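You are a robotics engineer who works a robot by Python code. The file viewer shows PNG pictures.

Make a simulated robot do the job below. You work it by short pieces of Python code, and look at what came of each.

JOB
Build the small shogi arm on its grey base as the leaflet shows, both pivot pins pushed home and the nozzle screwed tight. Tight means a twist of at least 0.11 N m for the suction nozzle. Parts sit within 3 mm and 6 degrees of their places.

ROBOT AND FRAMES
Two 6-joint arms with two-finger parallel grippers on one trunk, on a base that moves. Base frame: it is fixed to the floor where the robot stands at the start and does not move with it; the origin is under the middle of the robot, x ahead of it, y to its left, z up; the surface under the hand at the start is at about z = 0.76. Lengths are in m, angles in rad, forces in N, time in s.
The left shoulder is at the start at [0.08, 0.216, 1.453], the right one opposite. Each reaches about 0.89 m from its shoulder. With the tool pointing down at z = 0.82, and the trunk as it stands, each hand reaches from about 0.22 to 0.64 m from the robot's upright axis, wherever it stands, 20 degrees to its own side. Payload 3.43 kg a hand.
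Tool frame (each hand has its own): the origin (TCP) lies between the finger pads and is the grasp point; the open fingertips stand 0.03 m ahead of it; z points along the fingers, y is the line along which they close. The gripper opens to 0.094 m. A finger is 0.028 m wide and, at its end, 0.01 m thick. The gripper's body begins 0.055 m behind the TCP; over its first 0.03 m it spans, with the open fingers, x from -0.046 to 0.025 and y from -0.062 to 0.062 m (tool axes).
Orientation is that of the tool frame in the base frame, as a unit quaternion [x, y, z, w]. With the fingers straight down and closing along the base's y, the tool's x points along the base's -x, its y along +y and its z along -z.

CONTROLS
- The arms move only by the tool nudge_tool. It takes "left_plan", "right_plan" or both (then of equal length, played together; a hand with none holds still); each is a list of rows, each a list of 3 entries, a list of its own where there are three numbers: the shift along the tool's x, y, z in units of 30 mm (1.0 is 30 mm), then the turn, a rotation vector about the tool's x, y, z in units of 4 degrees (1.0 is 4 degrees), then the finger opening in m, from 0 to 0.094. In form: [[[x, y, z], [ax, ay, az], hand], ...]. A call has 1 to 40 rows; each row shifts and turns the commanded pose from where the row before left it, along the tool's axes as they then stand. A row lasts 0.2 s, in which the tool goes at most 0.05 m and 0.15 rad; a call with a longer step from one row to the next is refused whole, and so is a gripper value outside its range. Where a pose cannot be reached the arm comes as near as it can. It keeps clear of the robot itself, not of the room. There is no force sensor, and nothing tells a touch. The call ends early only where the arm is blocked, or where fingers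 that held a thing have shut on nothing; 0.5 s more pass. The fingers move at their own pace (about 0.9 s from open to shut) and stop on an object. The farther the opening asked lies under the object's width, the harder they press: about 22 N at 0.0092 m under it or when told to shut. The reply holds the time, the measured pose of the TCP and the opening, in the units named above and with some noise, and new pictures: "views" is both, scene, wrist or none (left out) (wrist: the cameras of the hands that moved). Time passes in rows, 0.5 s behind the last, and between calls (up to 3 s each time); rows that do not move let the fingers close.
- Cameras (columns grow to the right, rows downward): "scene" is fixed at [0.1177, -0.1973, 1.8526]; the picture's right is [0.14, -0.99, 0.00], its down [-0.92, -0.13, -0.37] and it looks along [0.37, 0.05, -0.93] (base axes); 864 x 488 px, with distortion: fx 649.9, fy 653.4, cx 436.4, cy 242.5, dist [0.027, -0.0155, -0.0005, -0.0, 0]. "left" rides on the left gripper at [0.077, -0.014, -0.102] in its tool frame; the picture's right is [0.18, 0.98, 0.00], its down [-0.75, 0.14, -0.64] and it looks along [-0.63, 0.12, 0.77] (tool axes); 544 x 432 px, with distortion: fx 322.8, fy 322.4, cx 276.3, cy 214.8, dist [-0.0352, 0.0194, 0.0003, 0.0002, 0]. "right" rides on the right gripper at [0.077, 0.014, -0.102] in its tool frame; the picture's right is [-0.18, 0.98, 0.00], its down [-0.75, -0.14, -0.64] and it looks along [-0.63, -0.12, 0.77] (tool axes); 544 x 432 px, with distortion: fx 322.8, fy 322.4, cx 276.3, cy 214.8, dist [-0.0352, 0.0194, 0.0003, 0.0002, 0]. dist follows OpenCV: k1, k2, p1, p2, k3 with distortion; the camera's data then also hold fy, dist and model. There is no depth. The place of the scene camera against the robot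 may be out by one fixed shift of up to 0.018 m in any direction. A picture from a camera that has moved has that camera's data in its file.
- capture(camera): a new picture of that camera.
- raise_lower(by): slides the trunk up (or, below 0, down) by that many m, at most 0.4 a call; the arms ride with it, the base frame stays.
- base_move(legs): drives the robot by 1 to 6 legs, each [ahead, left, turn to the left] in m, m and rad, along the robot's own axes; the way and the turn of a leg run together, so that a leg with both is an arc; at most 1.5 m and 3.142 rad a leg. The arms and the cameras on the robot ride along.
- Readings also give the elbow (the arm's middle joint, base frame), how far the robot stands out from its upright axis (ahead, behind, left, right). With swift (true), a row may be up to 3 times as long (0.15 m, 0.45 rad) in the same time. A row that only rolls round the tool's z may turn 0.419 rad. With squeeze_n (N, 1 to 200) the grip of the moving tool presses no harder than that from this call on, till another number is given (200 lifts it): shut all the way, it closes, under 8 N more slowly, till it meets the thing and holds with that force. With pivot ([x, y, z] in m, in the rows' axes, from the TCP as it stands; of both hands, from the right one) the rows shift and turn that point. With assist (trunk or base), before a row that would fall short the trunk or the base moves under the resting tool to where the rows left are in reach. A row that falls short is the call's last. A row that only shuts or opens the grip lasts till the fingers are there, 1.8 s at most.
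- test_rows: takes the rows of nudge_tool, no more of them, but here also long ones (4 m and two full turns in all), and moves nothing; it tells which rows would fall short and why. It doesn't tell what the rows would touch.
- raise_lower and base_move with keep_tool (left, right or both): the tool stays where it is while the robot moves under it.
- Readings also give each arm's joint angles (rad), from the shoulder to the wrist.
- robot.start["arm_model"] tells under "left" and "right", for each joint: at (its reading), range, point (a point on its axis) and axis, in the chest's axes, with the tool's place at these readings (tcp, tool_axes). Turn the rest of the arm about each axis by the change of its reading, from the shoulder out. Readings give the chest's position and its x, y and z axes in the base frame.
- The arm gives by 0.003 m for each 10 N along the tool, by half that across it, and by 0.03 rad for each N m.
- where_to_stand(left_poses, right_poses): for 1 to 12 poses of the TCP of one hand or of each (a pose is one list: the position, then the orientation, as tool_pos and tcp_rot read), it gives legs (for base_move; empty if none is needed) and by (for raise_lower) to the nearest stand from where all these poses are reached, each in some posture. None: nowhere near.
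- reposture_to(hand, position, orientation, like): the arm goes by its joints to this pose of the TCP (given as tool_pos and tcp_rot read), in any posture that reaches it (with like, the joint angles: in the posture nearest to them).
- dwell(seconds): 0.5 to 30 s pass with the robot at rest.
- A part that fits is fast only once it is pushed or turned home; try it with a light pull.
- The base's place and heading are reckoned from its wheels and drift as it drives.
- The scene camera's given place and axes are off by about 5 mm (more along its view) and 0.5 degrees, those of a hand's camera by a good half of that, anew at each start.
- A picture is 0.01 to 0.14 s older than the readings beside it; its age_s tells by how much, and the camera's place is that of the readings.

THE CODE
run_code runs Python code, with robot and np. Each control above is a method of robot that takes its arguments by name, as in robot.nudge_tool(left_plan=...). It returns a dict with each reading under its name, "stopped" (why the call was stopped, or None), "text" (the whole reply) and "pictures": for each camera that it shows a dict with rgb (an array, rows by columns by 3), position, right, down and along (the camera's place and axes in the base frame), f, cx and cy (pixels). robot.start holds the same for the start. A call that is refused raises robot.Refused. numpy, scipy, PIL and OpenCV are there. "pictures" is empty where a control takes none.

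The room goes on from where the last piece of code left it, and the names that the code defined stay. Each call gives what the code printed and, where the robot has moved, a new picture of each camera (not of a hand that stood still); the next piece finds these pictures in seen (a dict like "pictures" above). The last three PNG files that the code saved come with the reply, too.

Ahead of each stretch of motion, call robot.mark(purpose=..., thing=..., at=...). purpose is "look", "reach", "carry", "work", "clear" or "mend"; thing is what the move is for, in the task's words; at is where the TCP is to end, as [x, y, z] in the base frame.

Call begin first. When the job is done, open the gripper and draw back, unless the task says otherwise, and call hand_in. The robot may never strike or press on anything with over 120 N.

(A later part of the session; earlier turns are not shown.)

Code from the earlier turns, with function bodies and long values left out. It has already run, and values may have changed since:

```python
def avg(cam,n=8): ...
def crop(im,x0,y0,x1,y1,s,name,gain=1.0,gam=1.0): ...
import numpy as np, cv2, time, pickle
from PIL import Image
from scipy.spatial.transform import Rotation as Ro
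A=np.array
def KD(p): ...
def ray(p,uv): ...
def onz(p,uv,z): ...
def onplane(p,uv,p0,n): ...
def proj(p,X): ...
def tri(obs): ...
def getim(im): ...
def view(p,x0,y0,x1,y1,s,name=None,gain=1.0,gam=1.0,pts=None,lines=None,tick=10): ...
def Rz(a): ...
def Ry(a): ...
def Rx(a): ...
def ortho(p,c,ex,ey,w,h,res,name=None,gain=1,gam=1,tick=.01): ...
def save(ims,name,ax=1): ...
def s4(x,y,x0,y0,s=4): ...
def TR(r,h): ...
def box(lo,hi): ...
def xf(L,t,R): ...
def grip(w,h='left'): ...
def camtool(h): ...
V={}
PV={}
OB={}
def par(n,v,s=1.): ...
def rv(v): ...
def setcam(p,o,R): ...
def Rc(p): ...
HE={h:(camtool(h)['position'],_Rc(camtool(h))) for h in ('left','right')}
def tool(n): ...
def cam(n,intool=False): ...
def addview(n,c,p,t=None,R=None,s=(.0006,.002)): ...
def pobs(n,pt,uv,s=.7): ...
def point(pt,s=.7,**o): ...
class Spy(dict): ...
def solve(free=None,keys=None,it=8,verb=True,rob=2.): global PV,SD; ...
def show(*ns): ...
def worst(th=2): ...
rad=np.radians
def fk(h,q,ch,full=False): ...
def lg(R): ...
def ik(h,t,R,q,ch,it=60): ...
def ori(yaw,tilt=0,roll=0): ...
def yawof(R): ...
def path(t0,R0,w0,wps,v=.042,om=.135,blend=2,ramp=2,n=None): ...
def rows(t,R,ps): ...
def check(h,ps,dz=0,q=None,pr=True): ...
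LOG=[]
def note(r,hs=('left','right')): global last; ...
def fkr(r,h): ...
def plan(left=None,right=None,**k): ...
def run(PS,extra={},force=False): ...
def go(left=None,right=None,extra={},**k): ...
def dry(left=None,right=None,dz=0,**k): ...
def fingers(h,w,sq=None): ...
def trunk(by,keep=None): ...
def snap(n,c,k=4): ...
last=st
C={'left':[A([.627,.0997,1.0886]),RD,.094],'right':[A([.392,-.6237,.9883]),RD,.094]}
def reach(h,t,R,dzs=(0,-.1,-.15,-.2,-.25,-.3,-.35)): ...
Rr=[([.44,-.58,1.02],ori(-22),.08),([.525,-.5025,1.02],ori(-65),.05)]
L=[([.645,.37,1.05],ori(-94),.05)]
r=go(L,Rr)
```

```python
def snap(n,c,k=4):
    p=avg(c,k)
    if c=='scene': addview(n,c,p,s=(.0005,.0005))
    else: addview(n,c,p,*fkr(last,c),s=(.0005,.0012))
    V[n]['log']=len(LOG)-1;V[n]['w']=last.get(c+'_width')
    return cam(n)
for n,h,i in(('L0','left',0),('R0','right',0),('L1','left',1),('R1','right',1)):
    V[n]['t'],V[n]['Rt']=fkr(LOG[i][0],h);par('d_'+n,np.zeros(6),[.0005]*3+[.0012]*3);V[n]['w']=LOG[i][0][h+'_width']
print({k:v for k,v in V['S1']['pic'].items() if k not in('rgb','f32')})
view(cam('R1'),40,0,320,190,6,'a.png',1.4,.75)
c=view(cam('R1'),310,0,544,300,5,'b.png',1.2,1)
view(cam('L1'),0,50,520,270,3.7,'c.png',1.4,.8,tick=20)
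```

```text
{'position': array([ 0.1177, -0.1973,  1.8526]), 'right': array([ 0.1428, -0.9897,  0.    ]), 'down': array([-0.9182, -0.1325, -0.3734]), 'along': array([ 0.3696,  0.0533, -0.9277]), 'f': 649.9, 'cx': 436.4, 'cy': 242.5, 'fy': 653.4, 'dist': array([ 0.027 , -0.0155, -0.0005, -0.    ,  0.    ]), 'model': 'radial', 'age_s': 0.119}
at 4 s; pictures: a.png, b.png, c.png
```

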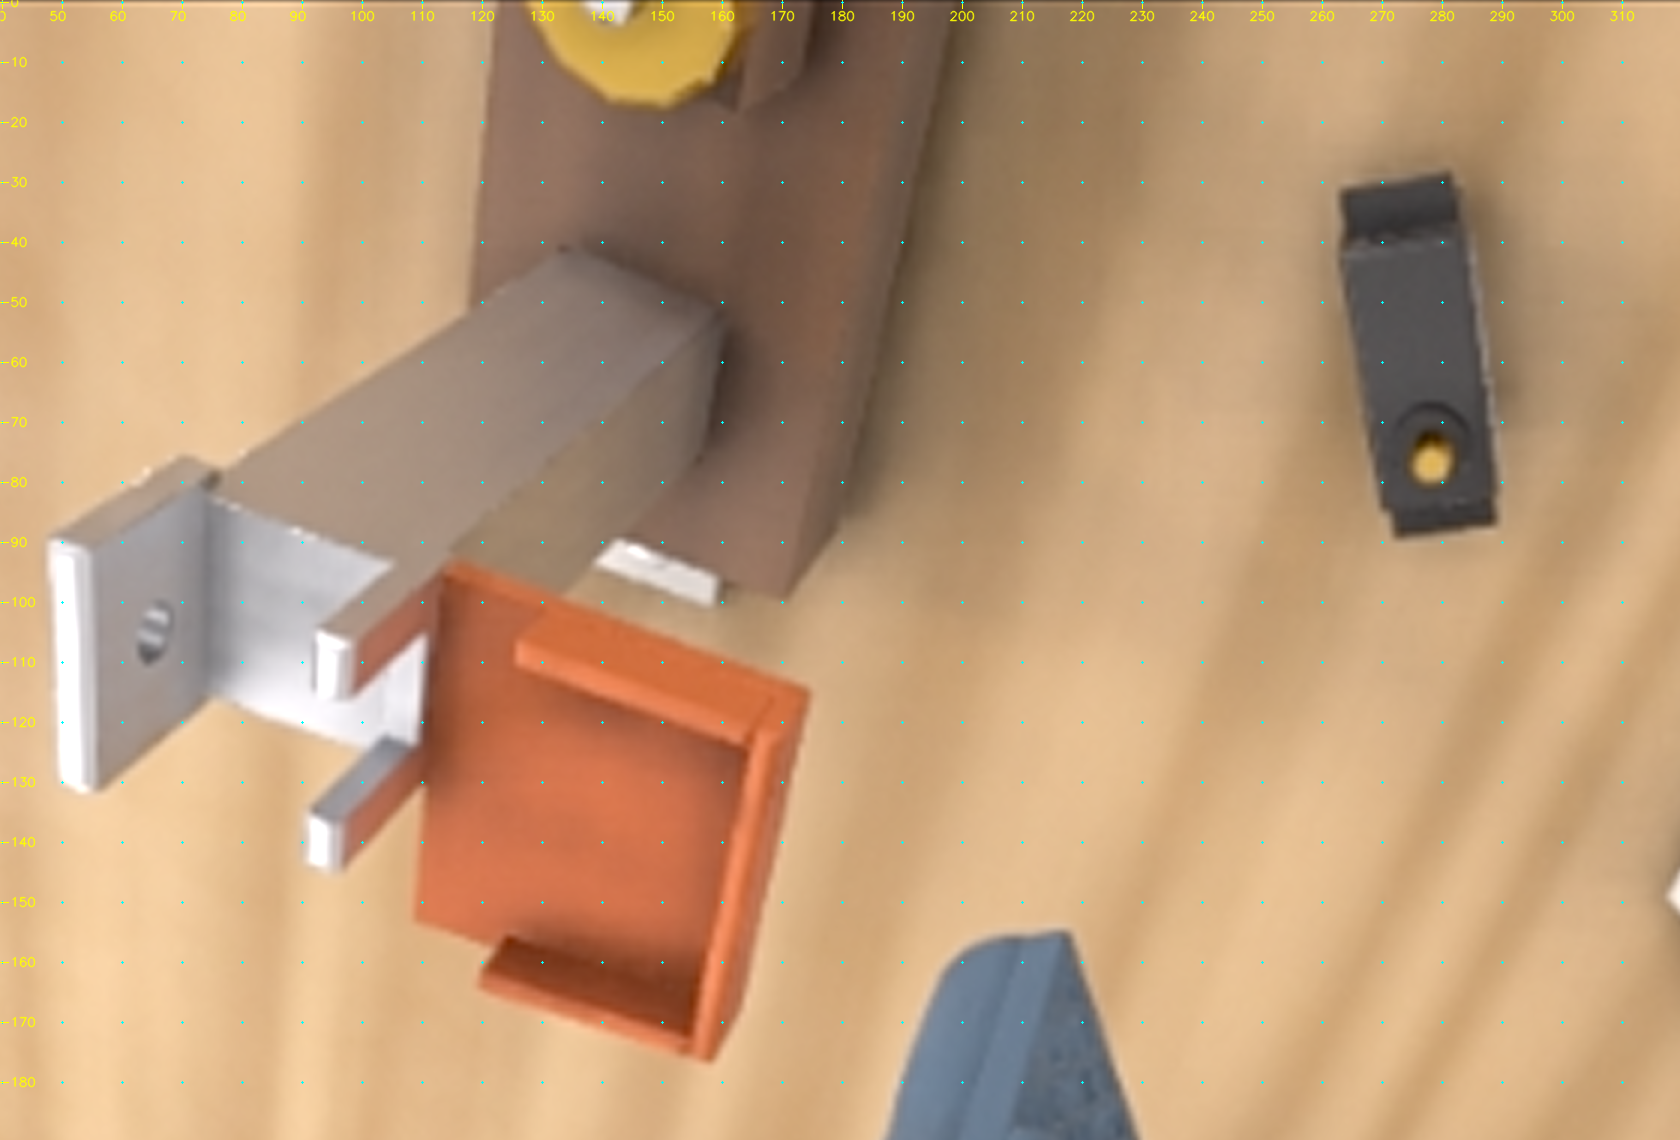

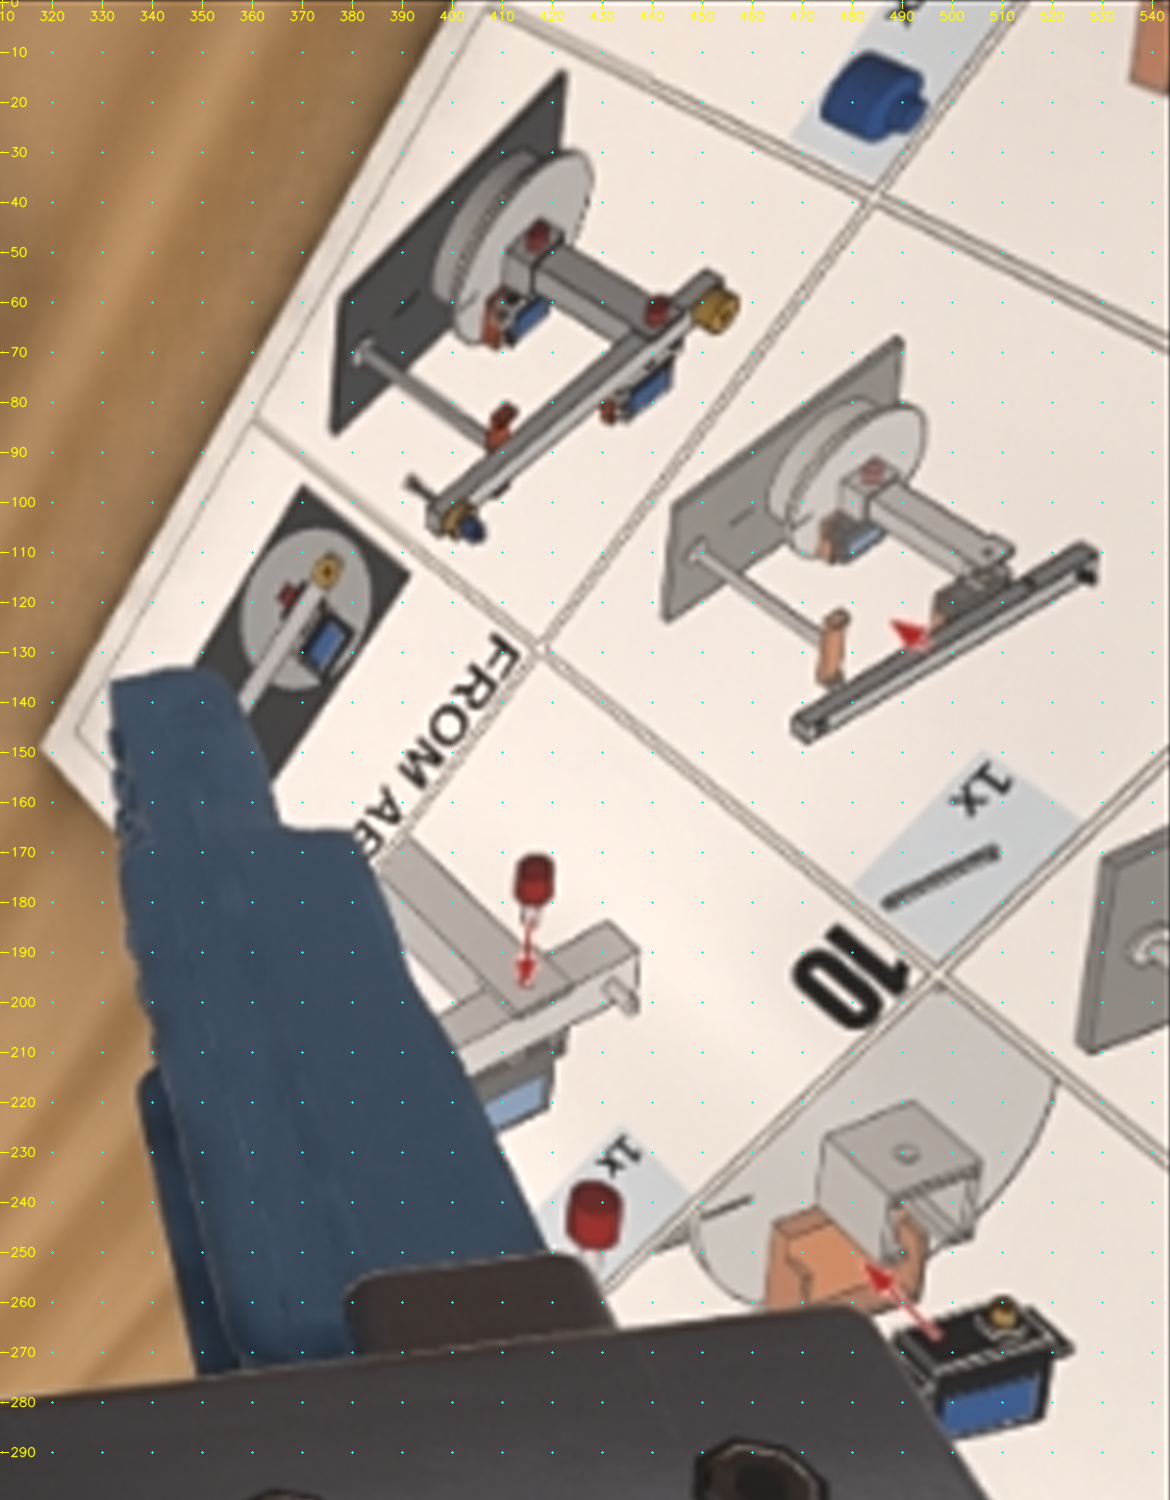

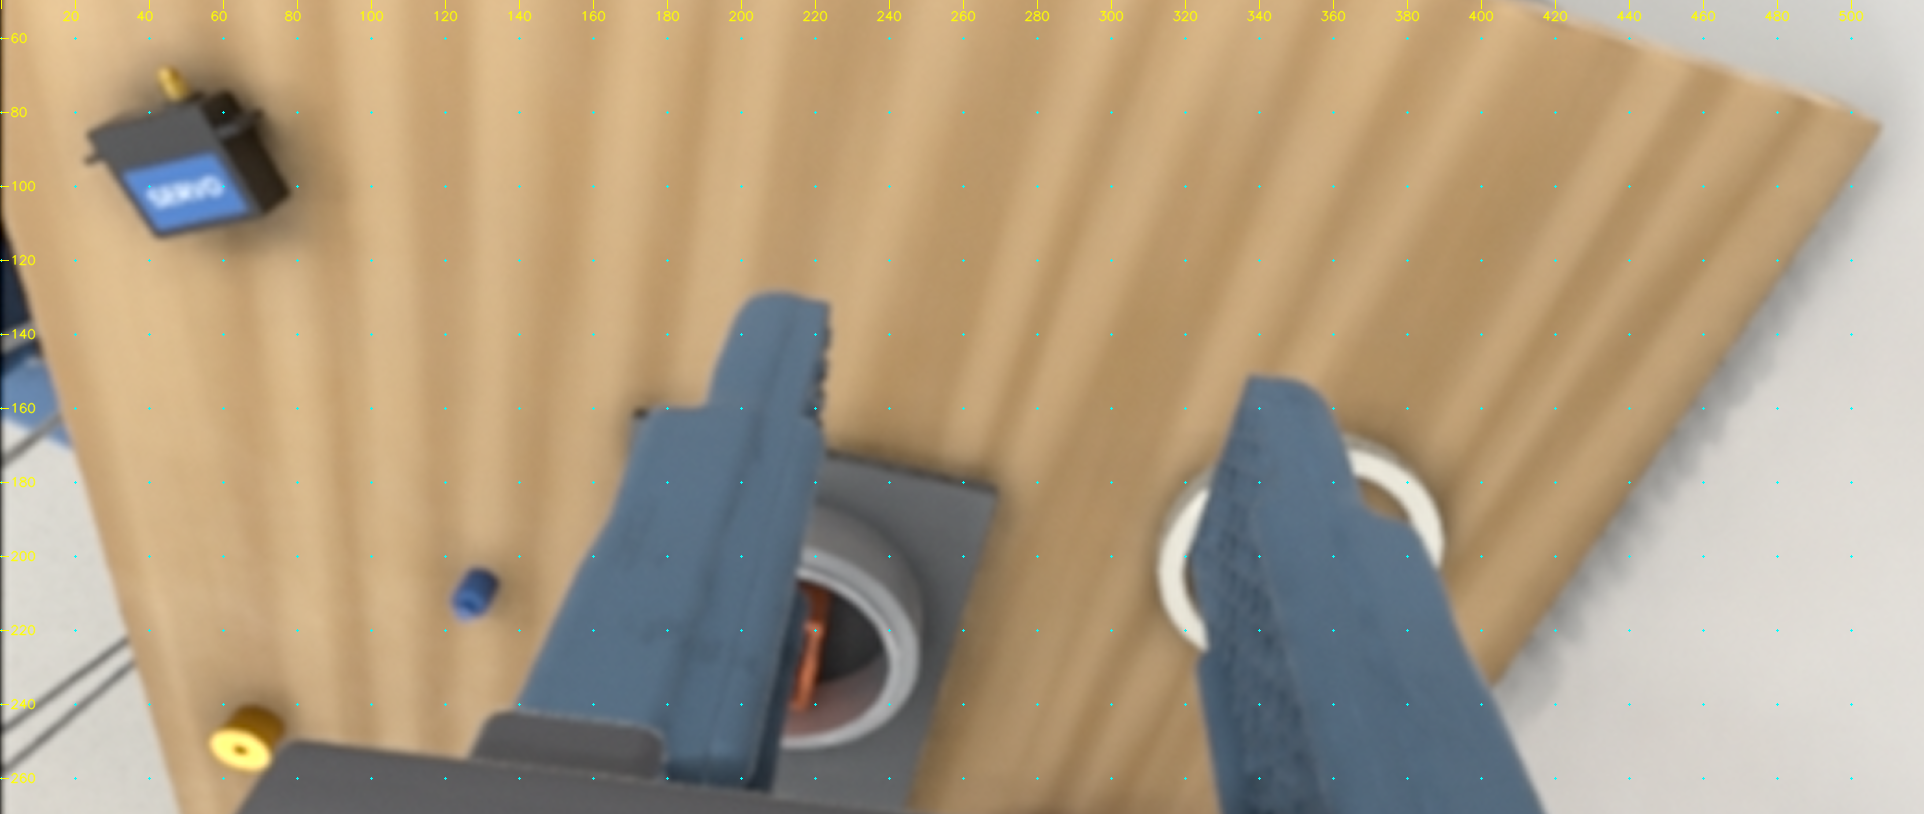

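```python
lib4=r'''
I3=np.eye(3)
def B(lo,hi,hole=None,R=I3,t=(0,0,0),e=True): return dict(k='b',lo=A(lo,float),hi=A(hi,float),hole=hole,R=R,t=A(t,float),e=e)
def Cy(t,r,z0,z1,ri=None,R=I3,e=True): return dict(k='c',r=r,z0=z0,z1=z1,ri=ri,R=R,t=A(t,float),e=e)
def Ci(t,r,R=I3): return dict(k='o',r=r,R=R,t=A(t,float),e=True)
def place(ps,t,R):
    o=[]
    for p in ps: q=dict(p);q['t']=R@p['t']+t;q['R']=R@p['R'];o.append(q)
    return o
def sdf(p,X):
    x=(X-p['t'])@p['R']
    if p['k']=='b':
        d=np.maximum(p['lo']-x,x-p['hi']).max(-1)
        if p['hole'] is not None: d=np.maximum(d,-(np.maximum(p['lo']-x,x-p['hi'])[...,:2].max(-1)+p['hole']))
        return d
    if p['k']=='o': return np.ones(X.shape[:-1])
    r=np.hypot(x[...,0],x[...,1]);d=np.maximum(r-p['r'],np.maximum(p['z0']-x[...,2],x[...,2]-p['z1']))
    return d if p['ri'] is None else np.maximum(d,p['ri']-r)
_BE=[(A(a,float),A(b,float)) for a in np.ndindex(2,2,2) for b in np.ndindex(2,2,2) if a<b and sum(abs(A(a)-A(b)))==1]
_BA=A([a for a,b in _BE]);_BD=A([b-a for a,b in _BE])
def nedge(p): return {'b':12 if p.get('hole') is None else 24,'c':4 if p.get('ri') is None else 6,'o':1}[p['k']]
def edge(p,j,s,o):
    j=np.broadcast_to(j,s.shape)
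    if p['k']=='b':
        f=_BA[j%12]+s[:,None]*_BD[j%12];x=p['lo']+(p['hi']-p['lo'])*f
        if p['hole'] is not None: x=x+(j>=12)[:,None]*(1-2*f)*[p['hole'],p['hole'],0]
    elif p['k']=='o': x=np.c_[np.cos(2*np.pi*s),np.sin(2*np.pi*s),0*s]*p['r']
    else:
        c=(o-p['t'])@p['R'];a0=np.arctan2(c[1],c[0]);da=np.arccos(min(1,p['r']/np.hypot(c[0],c[1])))
        a=np.where(j==2,a0+da,np.where(j==3,a0-da,2*np.pi*s));r=np.where(j>=4,p['ri'] or 0,p['r'])
        z=np.where((j==2)|(j==3),s,j%2)*(p['z1']-p['z0'])+p['z0'];x=np.c_[r*np.cos(a),r*np.sin(a),z]
    return x@p['R'].T+p['t']
def gripper(w,m=.001):
    o=[B([-.026,-.052,-.095],[.0265,.052,-.06])]
    for s in(1,-1):
        for x,y,z0,z1 in((.0133,.0105,.005,.03),(.014,.017,-.045,.008),(.015,.019,-.06,-.04)):
            a,b=sorted([s*(w/2-m*.5),s*(w/2+y+m)]);o.append(B([-x-m,a,z0],[x+m,b,z1+m]))
    return o
def occl(n):
    v=V[n];o=[]
    if v['cam']!='scene': o+=place(gripper(v['w']),*tool(n))
    r=LOG[v.get('log',0)][0]
    for h in('left','right'):
        if h==v['cam']: continue
        X,R,ax,pt=fk(h,r[h+'_joint angles'],A(r['chest position']),True)
        o+=place(gripper(r[h+'_width'],.003)+[B([-.045,-.05,-.2],[.04,.05,-.08]),B([0,-.035,-.145],[.11,.035,-.085])],X,R)
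        for a,b,rr in((pt[1],pt[3],.072),(pt[3],pt[5],.048)):
            d=b-a;l=np.linalg.norm(d);o.append(Cy(a,rr,-.04,l+.04,R=Ro.align_vectors([d],[[0,0,1]])[0].as_matrix()))
    return o
def visible(X,o,ps):
    d=o-X;L=np.linalg.norm(d,axis=1);d=d/L[:,None];vis=np.ones(len(X),bool)
    s=np.r_[np.arange(.0004,.02,.0005),np.arange(.02,.2,.0012),np.arange(.2,.8,.01)]
    for p in ps:
        if p['k']=='o' or not vis.any(): continue
        if p['k']=='b': c=p['R']@((p['lo']+p['hi'])/2)+p['t'];rr=np.linalg.norm(p['hi']-p['lo'])/2
        else: c=p['R']@A([0,0,(p['z0']+p['z1'])/2])+p['t'];rr=np.hypot(p['r'],(p['z1']-p['z0'])/2)
        al=((c-X)*d).sum(1);i=np.where(vis&(np.linalg.norm(c-X-al[:,None]*d,axis=1)<rr)&(al>-rr))[0]
        if not len(i): continue
        ss=s[(s>al[i].min()-rr)&(s<al[i].max()+rr)]
        if not len(ss): continue
        vis[i]&=~((sdf(p,X[i,None]+d[i,None]*ss[None,:,None])<-.00015)&(ss[None]<L[i,None])).any(1)
    return vis
def samples(n,ps,other=(),step=1.5):
    c=cam(n);o=A(c['position']);H,W=c['rgb'].shape[:2];S=[]
    for i,p in enumerate(ps):
        if p['e'] is False: continue
        for j in (range(nedge(p)) if p['e'] is True else p['e']):
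            X=edge(p,j,np.linspace(0,1,17),o)
            if ((X-o)@c['along']).max()<.02: continue
            l=np.linalg.norm(np.diff(proj(c,X),axis=0),axis=1).sum();m=int(min(l/step,250))
            if m<1: continue
            s=(np.arange(m)+.5)/m;S.append(np.c_[0*s+i,0*s+j,s,edge(p,j,s,o),edge(p,j,s+1e-4,o)])
    if not S: return np.zeros((0,9)),np.zeros((0,2)),np.zeros((0,2))
    S=np.concatenate(S);uv=proj(c,S[:,3:6]).reshape(-1,2);dd=S[:,3:6]-o
    k=(uv[:,0]>4)&(uv[:,0]<W-5)&(uv[:,1]>4)&(uv[:,1]<H-5)&(dd@c['along']>.5*np.linalg.norm(dd,axis=1));S=S[k]
    if len(S): S=S[visible(S[:,3:6],o,list(ps)+list(other)+occl(n))]
    uv=proj(c,S[:,3:6]).reshape(-1,2);t=proj(c,S[:,6:9]).reshape(-1,2)-uv;t/=np.linalg.norm(t,axis=1)[:,None]+1e-12
    return S,uv,np.c_[-t[:,1],t[:,0]]
EO={};ED={}
def eobs(n,key,model,other=lambda:[],rng=3,thr=2.5,sig=.6,mask=None):
    ED[(n,key)]=dict(model=model,other=other,thr=thr,sig=sig,mask=mask)
    S,uv,N=samples(n,model(),other())
    if mask is not None and len(S): k=mask(uv[:,0],uv[:,1]);S,uv,N=S[k],uv[k],N[k]
    if len(S)<3: OB.pop((n,key),None);return
    from scipy.spatial import cKDTree
    ok=np.ones(len(S),bool);pr=cKDTree(uv).query_pairs(2.2,output_type='ndarray')
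    if len(pr):
        a,b=pr.T;dn=abs(((uv[a]-uv[b])*N[a]).sum(1));k=((S[a,0]!=S[b,0])|(S[a,1]!=S[b,1]))&((dn>.45)|(abs((N[a]*N[b]).sum(1))<.8))
        ok[a[k]]=False;ok[b[k]]=False
    S,uv,N=S[ok],uv[ok],N[ok]
    if len(S)<3: OB.pop((n,key),None);return
    im=getim(V[n]['pic']);d=np.arange(-rng-1,rng+1.01,.25);T=np.c_[N[:,1],-N[:,0]];pf=0
    for a in(-1,0,1):
        q=(uv[:,None]+a*T[:,None]+d[None,:,None]*N[:,None]).astype(np.float32);pf=pf+cv2.remap(im,q[...,0],q[...,1],cv2.INTER_CUBIC)/3
    from scipy.ndimage import gaussian_filter1d
    g=np.linalg.norm(gaussian_filter1d(pf,2,axis=1,order=1,mode='nearest'),axis=2)*4
    mx=(g[:,1:-1]>=g[:,:-2])&(g[:,1:-1]>g[:,2:])&(g[:,1:-1]>thr)&(abs(d[1:-1])<=rng)
    sc=mx*np.sqrt(g[:,1:-1])*np.exp(-.5*(d[1:-1]/(rng*.6))**2);b=sc.argmax(1)+1;k=sc.max(1)>0;i=np.arange(len(S))
    g0,g1,g2=g[i,b-1],g[i,b],g[i,b+1];off=d[b]+.25*np.clip(.5*(g0-g2)/(g0-2*g1+g2-1e-9),-1,1)
    S,uv,N,g1=S[k],(uv+off[:,None]*N)[k],N[k],g1[k];sg=sig*np.sqrt(1+(6/g1)**2)
    if len(S)<3: OB.pop((n,key),None);return
    G=[(i,S[S[:,0]==i,1].astype(int),S[S[:,0]==i,2]) for i in np.unique(S[:,0]).astype(int)]
    def f():
        c=cam(n);ps=model();X=np.concatenate([edge(ps[i],j,s,c['position']) for i,j,s in G])
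        return ((proj(c,X)-uv)*N).sum(1)/sg
    f.rob=.8;OB[(n,key)]=f;EO[(n,key)]=uv
def redo(keys=None,rng=2):
    for k in (list(ED) if keys is None else keys): eobs(k[0],k[1],rng=rng,**ED[k])
def fit(keys,free,rngs=(5,3,2,1.5),allobs=True):
    for r in rngs: redo(keys,r);solve(free,None if allobs else [k for k in keys if k in OB],it=4,verb=(r==rngs[-1]))
def ov(n,ps,name=None,other=(),s=None,gain=None,gam=.75,pad=10,size=900,bb=None,tick=10,raw=False):
    S,uv,N=samples(n,ps,other,step=1.2);c=cam(n)
    if bb is None:
        if not len(uv): return np.zeros((10,10,3),np.uint8)
        bb=np.r_[uv.min(0)-pad,uv.max(0)+pad]
    bb=np.round(bb);s=s or size/max(bb[2:]-bb[:2]);gain=gain or (1.9 if V[n]['cam']=='scene' else 1.3)
    im=view(c,*bb,s,None,gain,gam,tick=tick if s>3.5 else 2*tick)
    if not raw:
        for q in (uv-bb[:2]+.5)*s-.5: cv2.circle(im,tuple(int(v) for v in np.round(q*16)),14,(0,255,0),-1,cv2.LINE_AA,4)
    if name: Image.fromarray(im).save(name)
    return im
def servo():
    L,W,H,Le,e0,e1,xs,rb,hb,rs,hs=PV['sv']
    return [B([-L/2,-W/2,0],[L/2,W/2,H]),B([L/2,-W/2,e0],[Le/2,W/2,e1]),B([-Le/2,-W/2,e0],[-L/2,W/2,e1]),Cy([xs,0,H],rb,0,hb),Cy([xs,0,H],rs,hb,hs)]
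def flat(n,z=0): p=PV[n];return A([p[0],p[1],PV['zt'][0]+z]),Rz(p[2])
def base_():
    u0,u1,v,h=PV['plate'];ro,ri,hd,rl,hl,hf=PV['drum'];p0,p1,pv,ph,pw=PV['pock'];pu,pr,tw,tl,t0,t1,t2=PV['post']
    return [B([u0,-v,0],[u1,v,h]),Cy([0,0,0],ro,h,hd,ri,e=[0,1,2,3]),Cy([0,0,0],rl,hd,hl,ri,e=[0,1,5]),Cy([0,0,0],ri,0,hf,e=[1]),B([p0,-pv,hf],[p1,pv,ph],pw),
      Cy([pu,0,0],pr,h+.006,t0,e=[2,3]),B([pu-tw,-tl,t0],[pu+tw,tl,t1]),B([pu-tw,-tl,t1],[pu+tw,-tl+.004,t2]),B([pu-tw,tl-.004,t1],[pu+tw,tl,t2]),Cy([pu,0,0],PV['foot'][0],h,PV['foot'][1],e=[1])]
def base(): return place(base_(),*flat('base'))
def ring(): ro,ri,h=PV['rg'];return [Cy([0,0,0],ro,0,h,ri)]
'''
open('lib4.py','w').write(lib4); exec(lib4)
point('c1',R1=[49.3,131]);point('c2',R1=[47.7,89]);point('c3',R1=[95,110.5]);point('br1',R1=[108.5,152.7]);point('br2',R1=[158.3,176.7]);point('lfR',R1=[317.5,149.5],s=1)
point('lfR2',R1=[325,146],R0=[333.7,226],S0=[696.8,252.2]);point('stFR',R1=[170.7,99.3],R0=[346.3,100.3]);point('fa1',R1=[370.3,96.3],R0=[393.7,239.7]);point('fa2',R1=[392,114.5],R0=[397.3,266.3])
point('shA',R1=[278.3,77],S0=[659.2,281.6]);point('br3',R1=[169.3,121.5],S0=[691,303.3],s=1)
point('plFL',L1=[269.3,182.5]);point('tbFL',L1=[508.5,83],S1=[225.5,46.5],s=1.2);point('wtT',L1=[64.5,252.2],S0=[327.1,357]);point('nzT',L1=[126,214],S0=[286,281.3],s=1)
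del OB['zt']
OB['zt']=lambda:A([PV['plFL'][2]-.766])/.01
solve();show('c_scene','c_left','c_right','d_L0','d_L1','d_R0','d_R1','plFL','shA','stFR','c1','br1','br3','lfR','wtT','nzT','tbFL','pk1','ringc');worst(1.3)
par('zt',[.757],.01);par('sA',[.525,-.5025,rad(-65)],[.05,.05,.3])
par('sv',[.036,.018,.036,.048,.026,.0285,.009,.006,.003,.003,.009],.003)
par('base',[.583,.129,rad(-97.8)],[.05,.05,.3]);par('plate',[-.072,.162,.069,.006],.004);par('drum',[.054,.044,.044,.046,.048,.007],.004)
par('pock',[-.0135,.031,.013,.03,.003],.004);par('post',[.14,.004,.008,.038,.188,.194,.202],.005);par('foot',[.012,.01],.002)
par('rg',[.056,.046,.01],.003);par('ring',[.783,.171,0],[.05,.05,1e-4])
sA=lambda:place(servo(),*flat('sA'));ring0=lambda:place(ring(),*flat('ring'))
save([ov('S0',sA(),size=700),ov('R1',sA(),size=700)],'a.png')
ov('S1',base()+ring0(),'b.png',size=1200);save([ov('L0',base()+ring0()),ov('L1',base()+ring0())],'c.png')
```

```text
rms 0.27 n 130 N 120
c_scene [14.   1.2 -4.3 -1.1 -2.6 -0.9] +- [3.5 4.  2.2 3.6 3.5 1.7]
c_left [ 0.2 -0.9  1.4  4.   5.3 -1.4] +- [0.7 0.5 1.  3.1 2.4 2.6]
c_right [ 2.5  0.   3.2 -0.8 -1.7  0.4] +- [0.7 0.5 1.  3.7 2.9 2.5]
d_L0 [-0.2 -0.  -0.   0.2  0.3 -0.1] +- [0.5 0.5 0.5 1.2 1.2 1.2]
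d_L1 [ 0.1 -0.   0.  -0.  -0.2  0.1] +- [0.5 0.5 0.5 1.2 1.2 1.2]
d_R0 [ 0.  -0.1  0.1 -0.2 -0.2 -0. ] +- [0.5 0.5 0.5 1.2 1.2 1.2]
d_R1 [ 0.   0.1 -0.   0.1 -0.1 -0.1] +- [0.5 0.5 0.5 1.2 1.2 1.2]
plFL [658.2 192.1 769.2] +- [0.9 1.  1.9]
shA [ 529.3 -514.9  805.9] +- [1.2 1.7 5.3]
stFR [ 429.9 -566.8  794.4] +- [0.9 0.8 1.9]
c1 [ 388.  -545.3  931.6] +- [0.7 0.6 1. ]
br1 [ 413.2 -568.6  908. ] +- [0.7 0.6 1.2]
br3 [ 458.8 -526.6  919.8] +- [0.9 1.5 3. ]
lfR [ 600.7 -597.9  764.9] +- [1.6 1.3 3.2]
wtT [328.9  17.9 778.9] +- [1.2 1.4 2.4]
nzT [447.6 115.6 777.8] +- [1.4 1.7 2.6]
tbFL [930.8 360.9 753.2] +- [3.8 1.6 5.5]
pk1 [596.1 140.5 796.4] +- [1.4 1.3 5. ]
ringc [772.4 168.7 783.3] +- [11.3  5.1 19.8]
at 4 s; pictures: a.png, b.png, c.png
```

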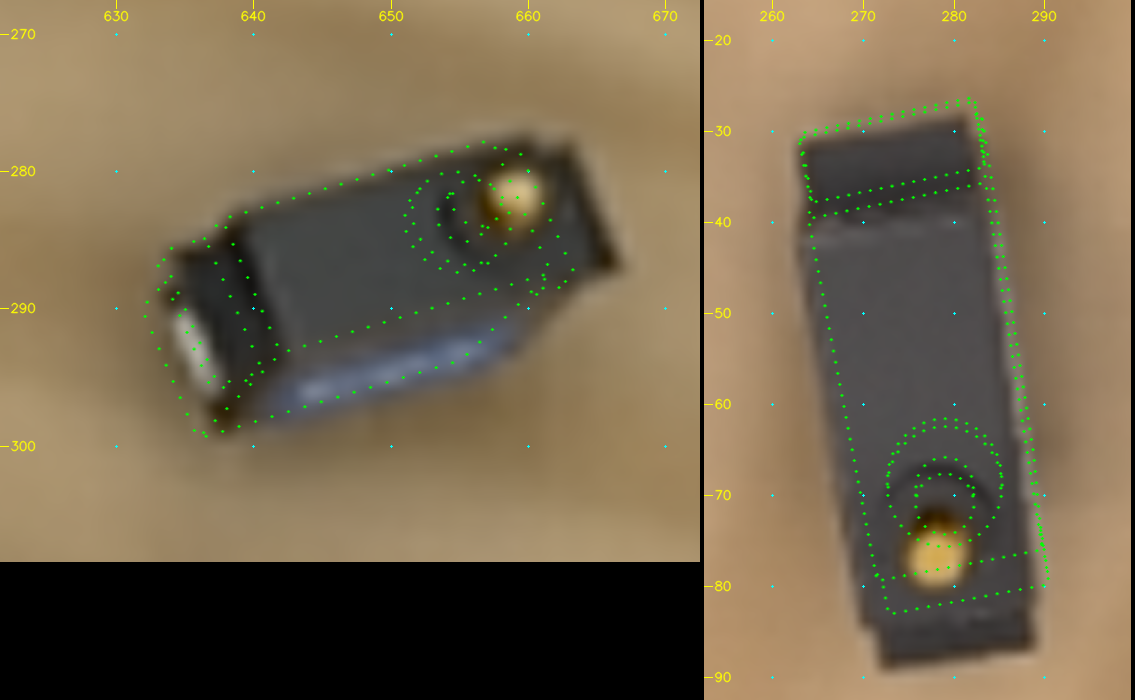

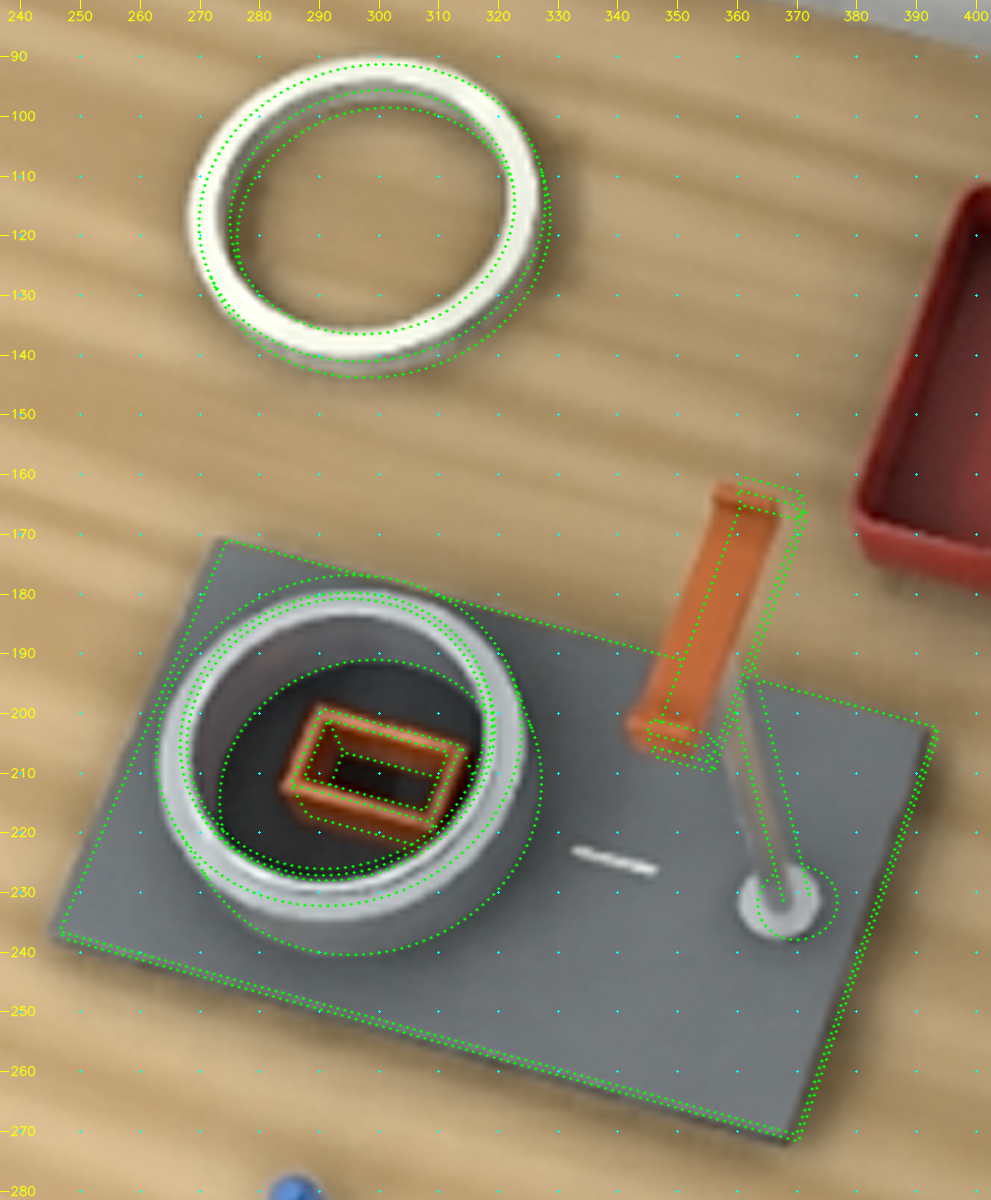

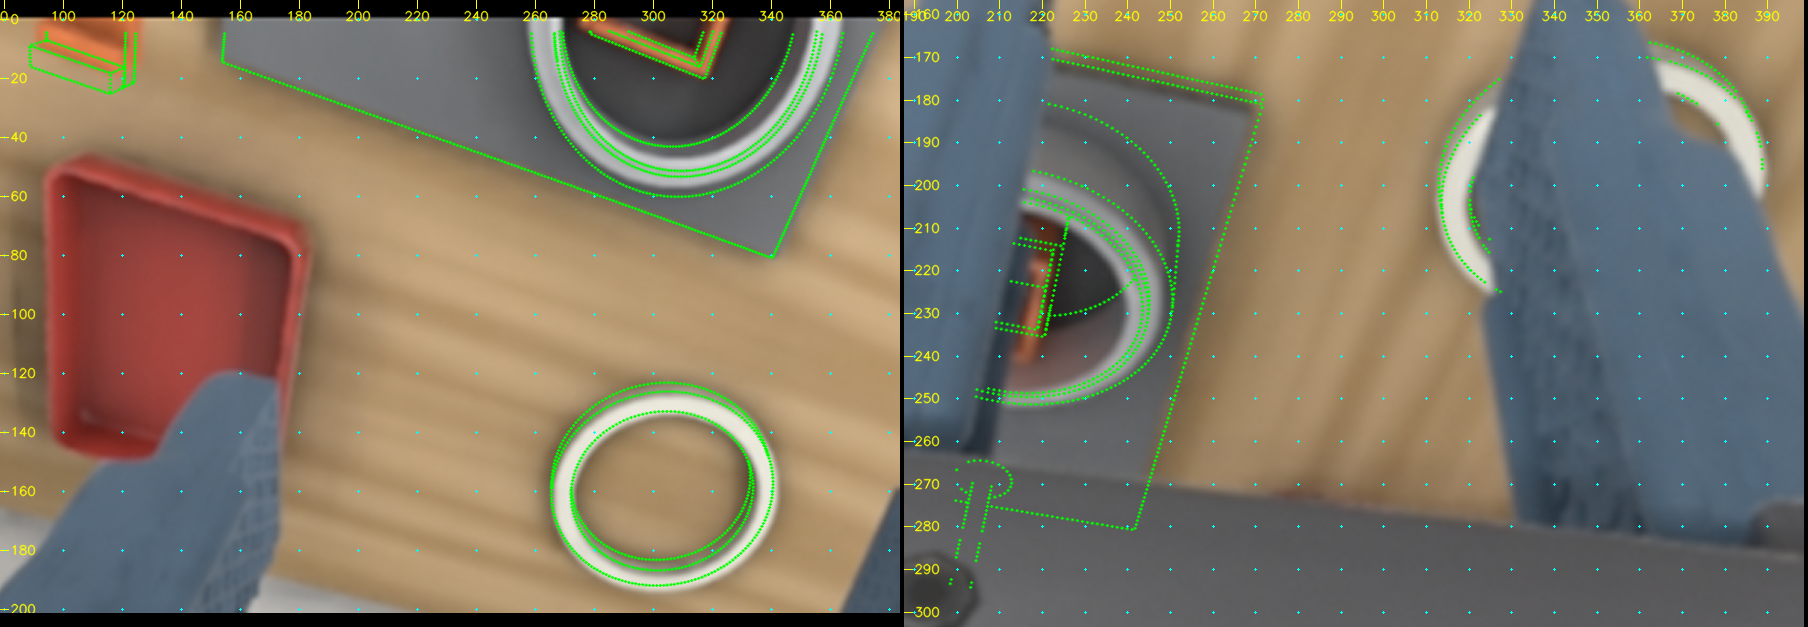

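```python
def gripper(w,m=.001):
    o=[B([-.026,-.052,-.095],[.0265,.052,-.054])]
    for s in(1,-1):
        for x,y,z0,z1 in((.0133,.0105,.005,.03),(.014,.018,-.045,.010),(.015,.021,-.06,-.04)):
            a,b=sorted([s*(w/2-m*.5),s*(w/2+y+m)]);o.append(B([-x-m,a,z0],[x+m,b,z1+m]))
    return o
def servo():
    L,W,H,Le,e0,e1,xs,rb,hb,rs,hs,We=PV['sv']
    return [B([-L/2,-W/2,0],[L/2,W/2,H]),B([L/2,-We/2,e0],[Le/2,We/2,e1]),B([-Le/2,-We/2,e0],[-L/2,We/2,e1]),Cy([xs,0,H],rb,0,hb),Cy([xs,0,H],rs,hb,hs)]
par('zt',[.762],.01);par('sA',[.525,-.5055,rad(-66)],[.05,.05,.3])
par('sv',[.037,.0185,.036,.049,.027,.029,.01,.006,.002,.003,.009,.0175],.002)
par('base',[.5805,.128,rad(-97.8)],[.05,.05,.3]);par('plate',[-.073,.161,.069,.006],.004);par('drum',[.052,.042,.041,.044,.045,.007],.003)
par('pock',[-.0135,.031,.013,.028,.003],.003);par('post',[.135,.004,.008,.038,.184,.189,.197],.005)
par('rg',[.055,.045,.01],.003);par('ring',[.782,.172,0],[.05,.05,1e-4])
RL=A([[0,0,1.],[0,1,0],[-1,0,0]])  # unused
RLY=Rx(-np.pi/2)   # lying: local z (shaft) -> +y, local x -> +x
def lying(n): t,R=flat(n,PV['sv'][1]/2);return place(servo(),t-R@RLY@[0,0,PV['sv'][2]/2],R@RLY)
print(onz(cam('L1'),[[23,85.5],[53,78],[70.5,107],[42.5,114]],.781))
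X=onz(cam('L1'),[[23,85.5],[53,78],[70.5,107],[42.5,114]],.781);d=X[1]-X[0]+X[2]-X[3]
par('sB',[*X.mean(0)[:2],np.arctan2(d[1],d[0])],[.05,.05,.3]);sB=lambda:lying('sB')
for n in('S0','L0','L1'): eobs(n,'base',base);eobs(n if n!='S0' else 'S1','ring',ring0)
eobs('S1','base',base)
for n in('S0','R1'): eobs(n,'sA',sA)
for n in('S1','L1'): eobs(n,'sB',sB)
t=time.time()
fit(list(ED),['sA','sB','base','ring','post'],(4,3))
fit(list(ED),None,(2.5,2,1.5));print(time.time()-t)
show('c_scene','c_left','c_right','zt','sA','sB','sv','base','plate','drum','pock','post','rg','ring')
save([ov('S0',sA(),size=500),ov('R1',sA(),size=500),ov('S1',sB(),size=500),ov('L1',sB(),size=500)],'a.png')
ov('S1',base()+ring0(),'b.png',size=1200);save([ov('L0',base()+ring0()),ov('L1',base()+ring0())],'c.png')
```

```text
[[0.3657 0.2993 0.781 ]
 [0.4023 0.3118 0.781 ]
 [0.4125 0.2796 0.781 ]
 [0.3763 0.2669 0.781 ]]
rms 0.55 n 2452 N 19
rms 0.28 n 3342 N 172
9.74990963935852
c_scene [13.3 -2.9 -5.5  0.3 -6.2  0.1] +- [1.2 1.6 1.3 1.2 1.3 0.9]
c_left [ 0.  -1.2  0.9  5.9  7.9 -2.1] +- [0.5 0.3 0.9 1.5 1.3 1.3]
c_right [ 2.5 -0.1  2.9  0.7 -0.9  1. ] +- [0.7 0.5 0.9 3.  2.8 2.3]
zt [761.1] +- [1.1]
sA [  525.7  -506.5 -1154.5] +- [0.6 0.7 9.1]
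sB [390.2 289.5 320.8] +- [0.6 0.6 9.6]
sv [36.3 19.  35.6 48.7 28.4 29.8  8.6  6.8  1.   2.7  9.3 18.4] +- [0.2 0.2 0.3 0.4 1.4 1.  0.3 0.2 0.6 0.2 0.6 0.8]
base [  579.6   128.1 -1711.7] +- [0.5 0.5 1.3]
plate [-74.4 159.   69.6   9.8] +- [0.1 0.4 0.1 0.3]
drum [54.  43.5 39.  43.7 41.6 10.7] +- [0.1 0.1 0.3 0.1 0.3 0.4]
pock [-14.8  33.6  14.3  32.8   4.2] +- [0.2 0.3 0.1 0.4 0.1]
post [134.9   5.    8.8  37.6 194.1 194.3 199.9] +- [0.2 0.1 0.1 0.2 0.7 0.7 0.7]
rg [56.2 46.8 10.9] +- [0.1 0.1 0.2]
ring [782.5 173.5   0. ] +- [0.6 0.5 0.1]
at 4 s; pictures: a.png, b.png, c.png
```

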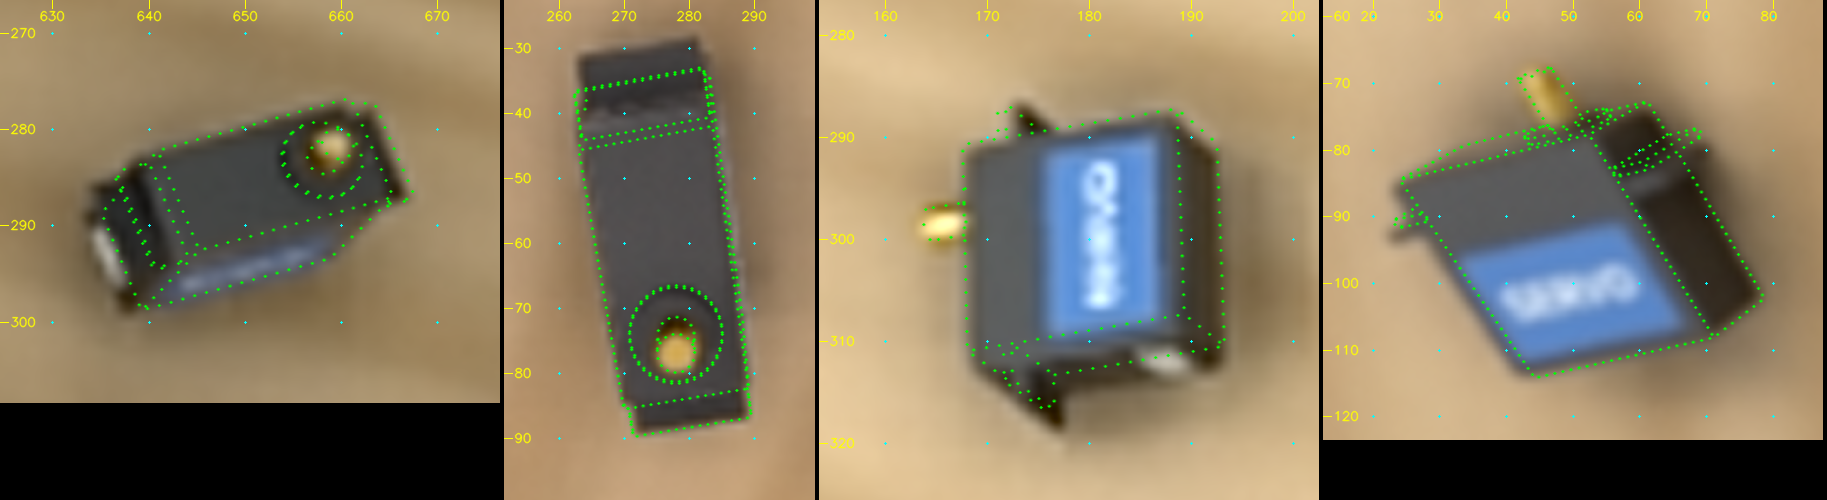

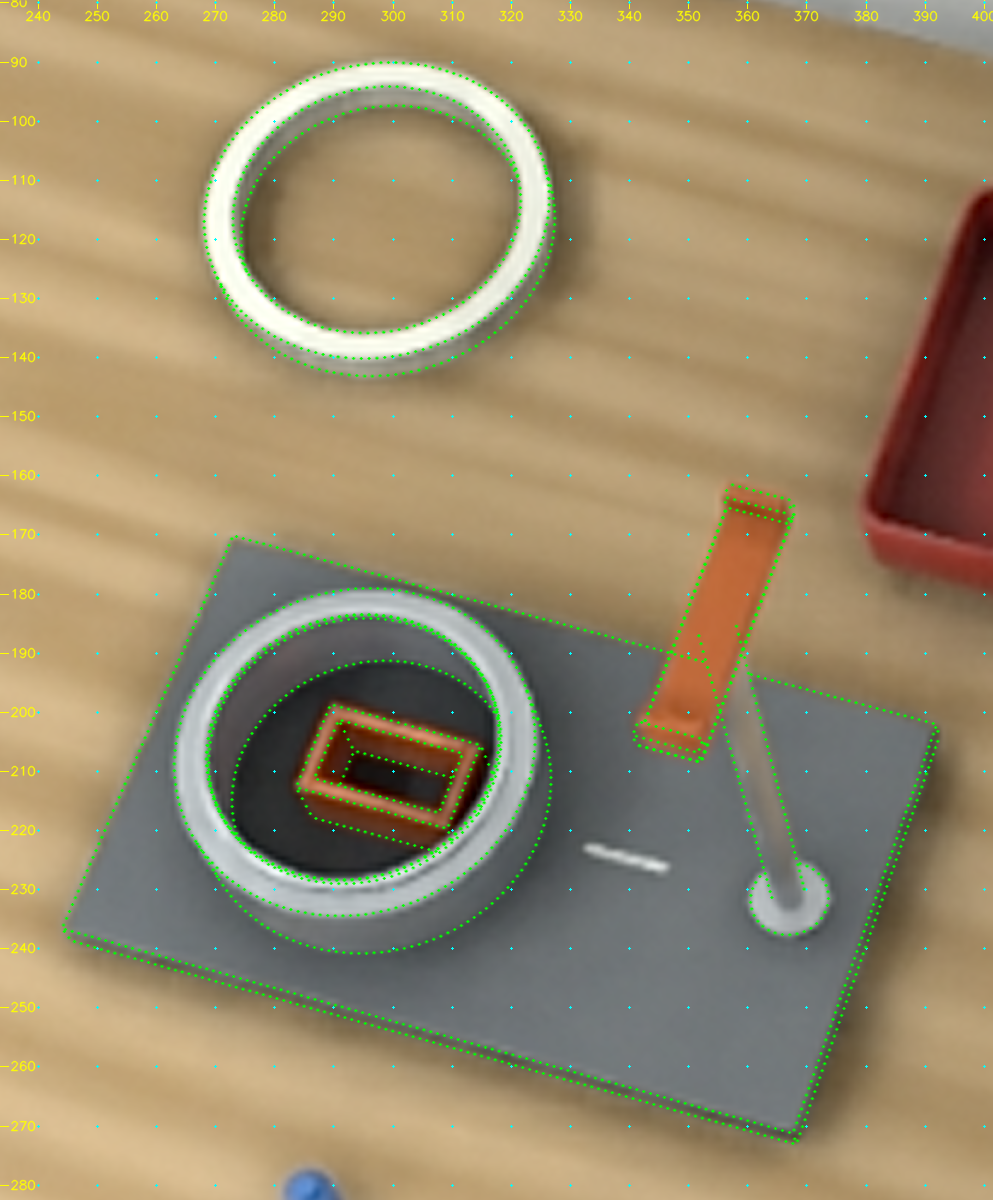

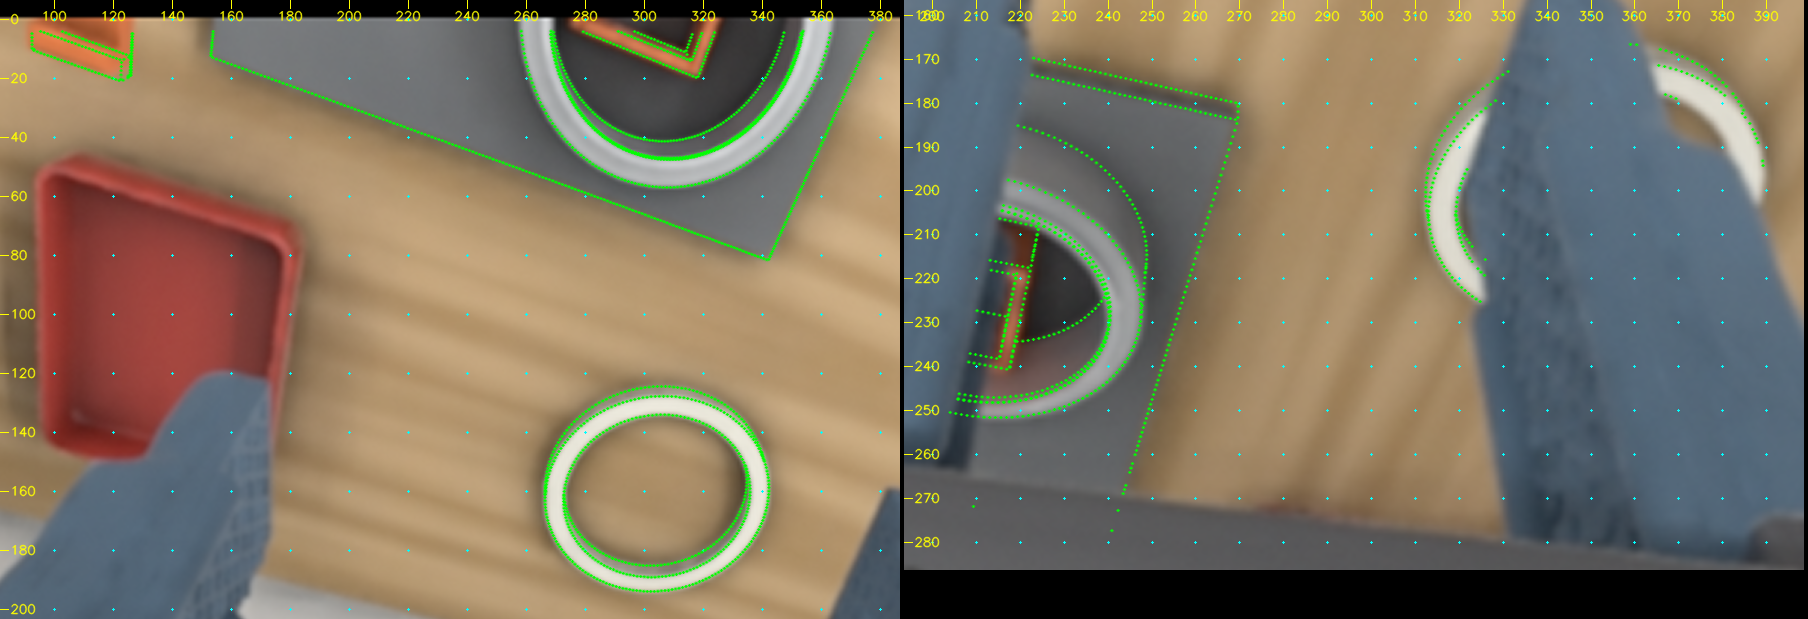

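```python
par('sv',[.0395,.019,.036,.053,.026,.0285,.01,.0065,.002,.003,.009,.018],.0015);PV['sA'][:2]=[.5248,-.5045]
ks=[k for k in ED if k[1] in('sA','sB')];fit(ks,['sA','sB','sv'],(2,1.5,1.5));show('sv','sA')
r=trunk(-.13)
snap('R2','right');snap('L2','left');snap('S2','scene',6)
print(V['S2']['pic']['position'],V['S2']['pic']['along'])
save([ov('R2',sA(),size=800),ov('S2',base()+ring0(),size=800)],'a.png')
```

```text
rms 0.32 n 228 N 18
rms 0.31 n 250 N 18
sv [39.5 19.  35.4 52.9 25.1 28.3 10.1  6.8  0.9  2.7  9.4 17. ] +- [0.3 0.2 0.2 0.9 0.7 1.3 0.3 0.2 0.5 0.2 0.6 0.7]
sA [  525.   -505.1 -1156.7] +- [0.1 0.2 7.7]
left cmd [0.645 0.37  0.92 ] read-cmd [ 0.8 -0.5  0.5] [0.1 2.8 1.9] fk-cmd [1.3 0.7 0.8] [-2.8  2.3  1.1] w 0.0497
right cmd [ 0.525  -0.5025  0.89  ] read-cmd [ 1.8 -0.9  0.7] [-4.   4.9  1.2] fk-cmd [ 2.1 -0.1  1.5] [-2.6  1.4  2.5] w 0.0503
chest [0.0007, 0.0005, 1.3219]
[ 0.1177 -0.1973  1.8526] [ 0.3696  0.0533 -0.9277]
at 6 s; pictures: scene, right, left, a.png
```

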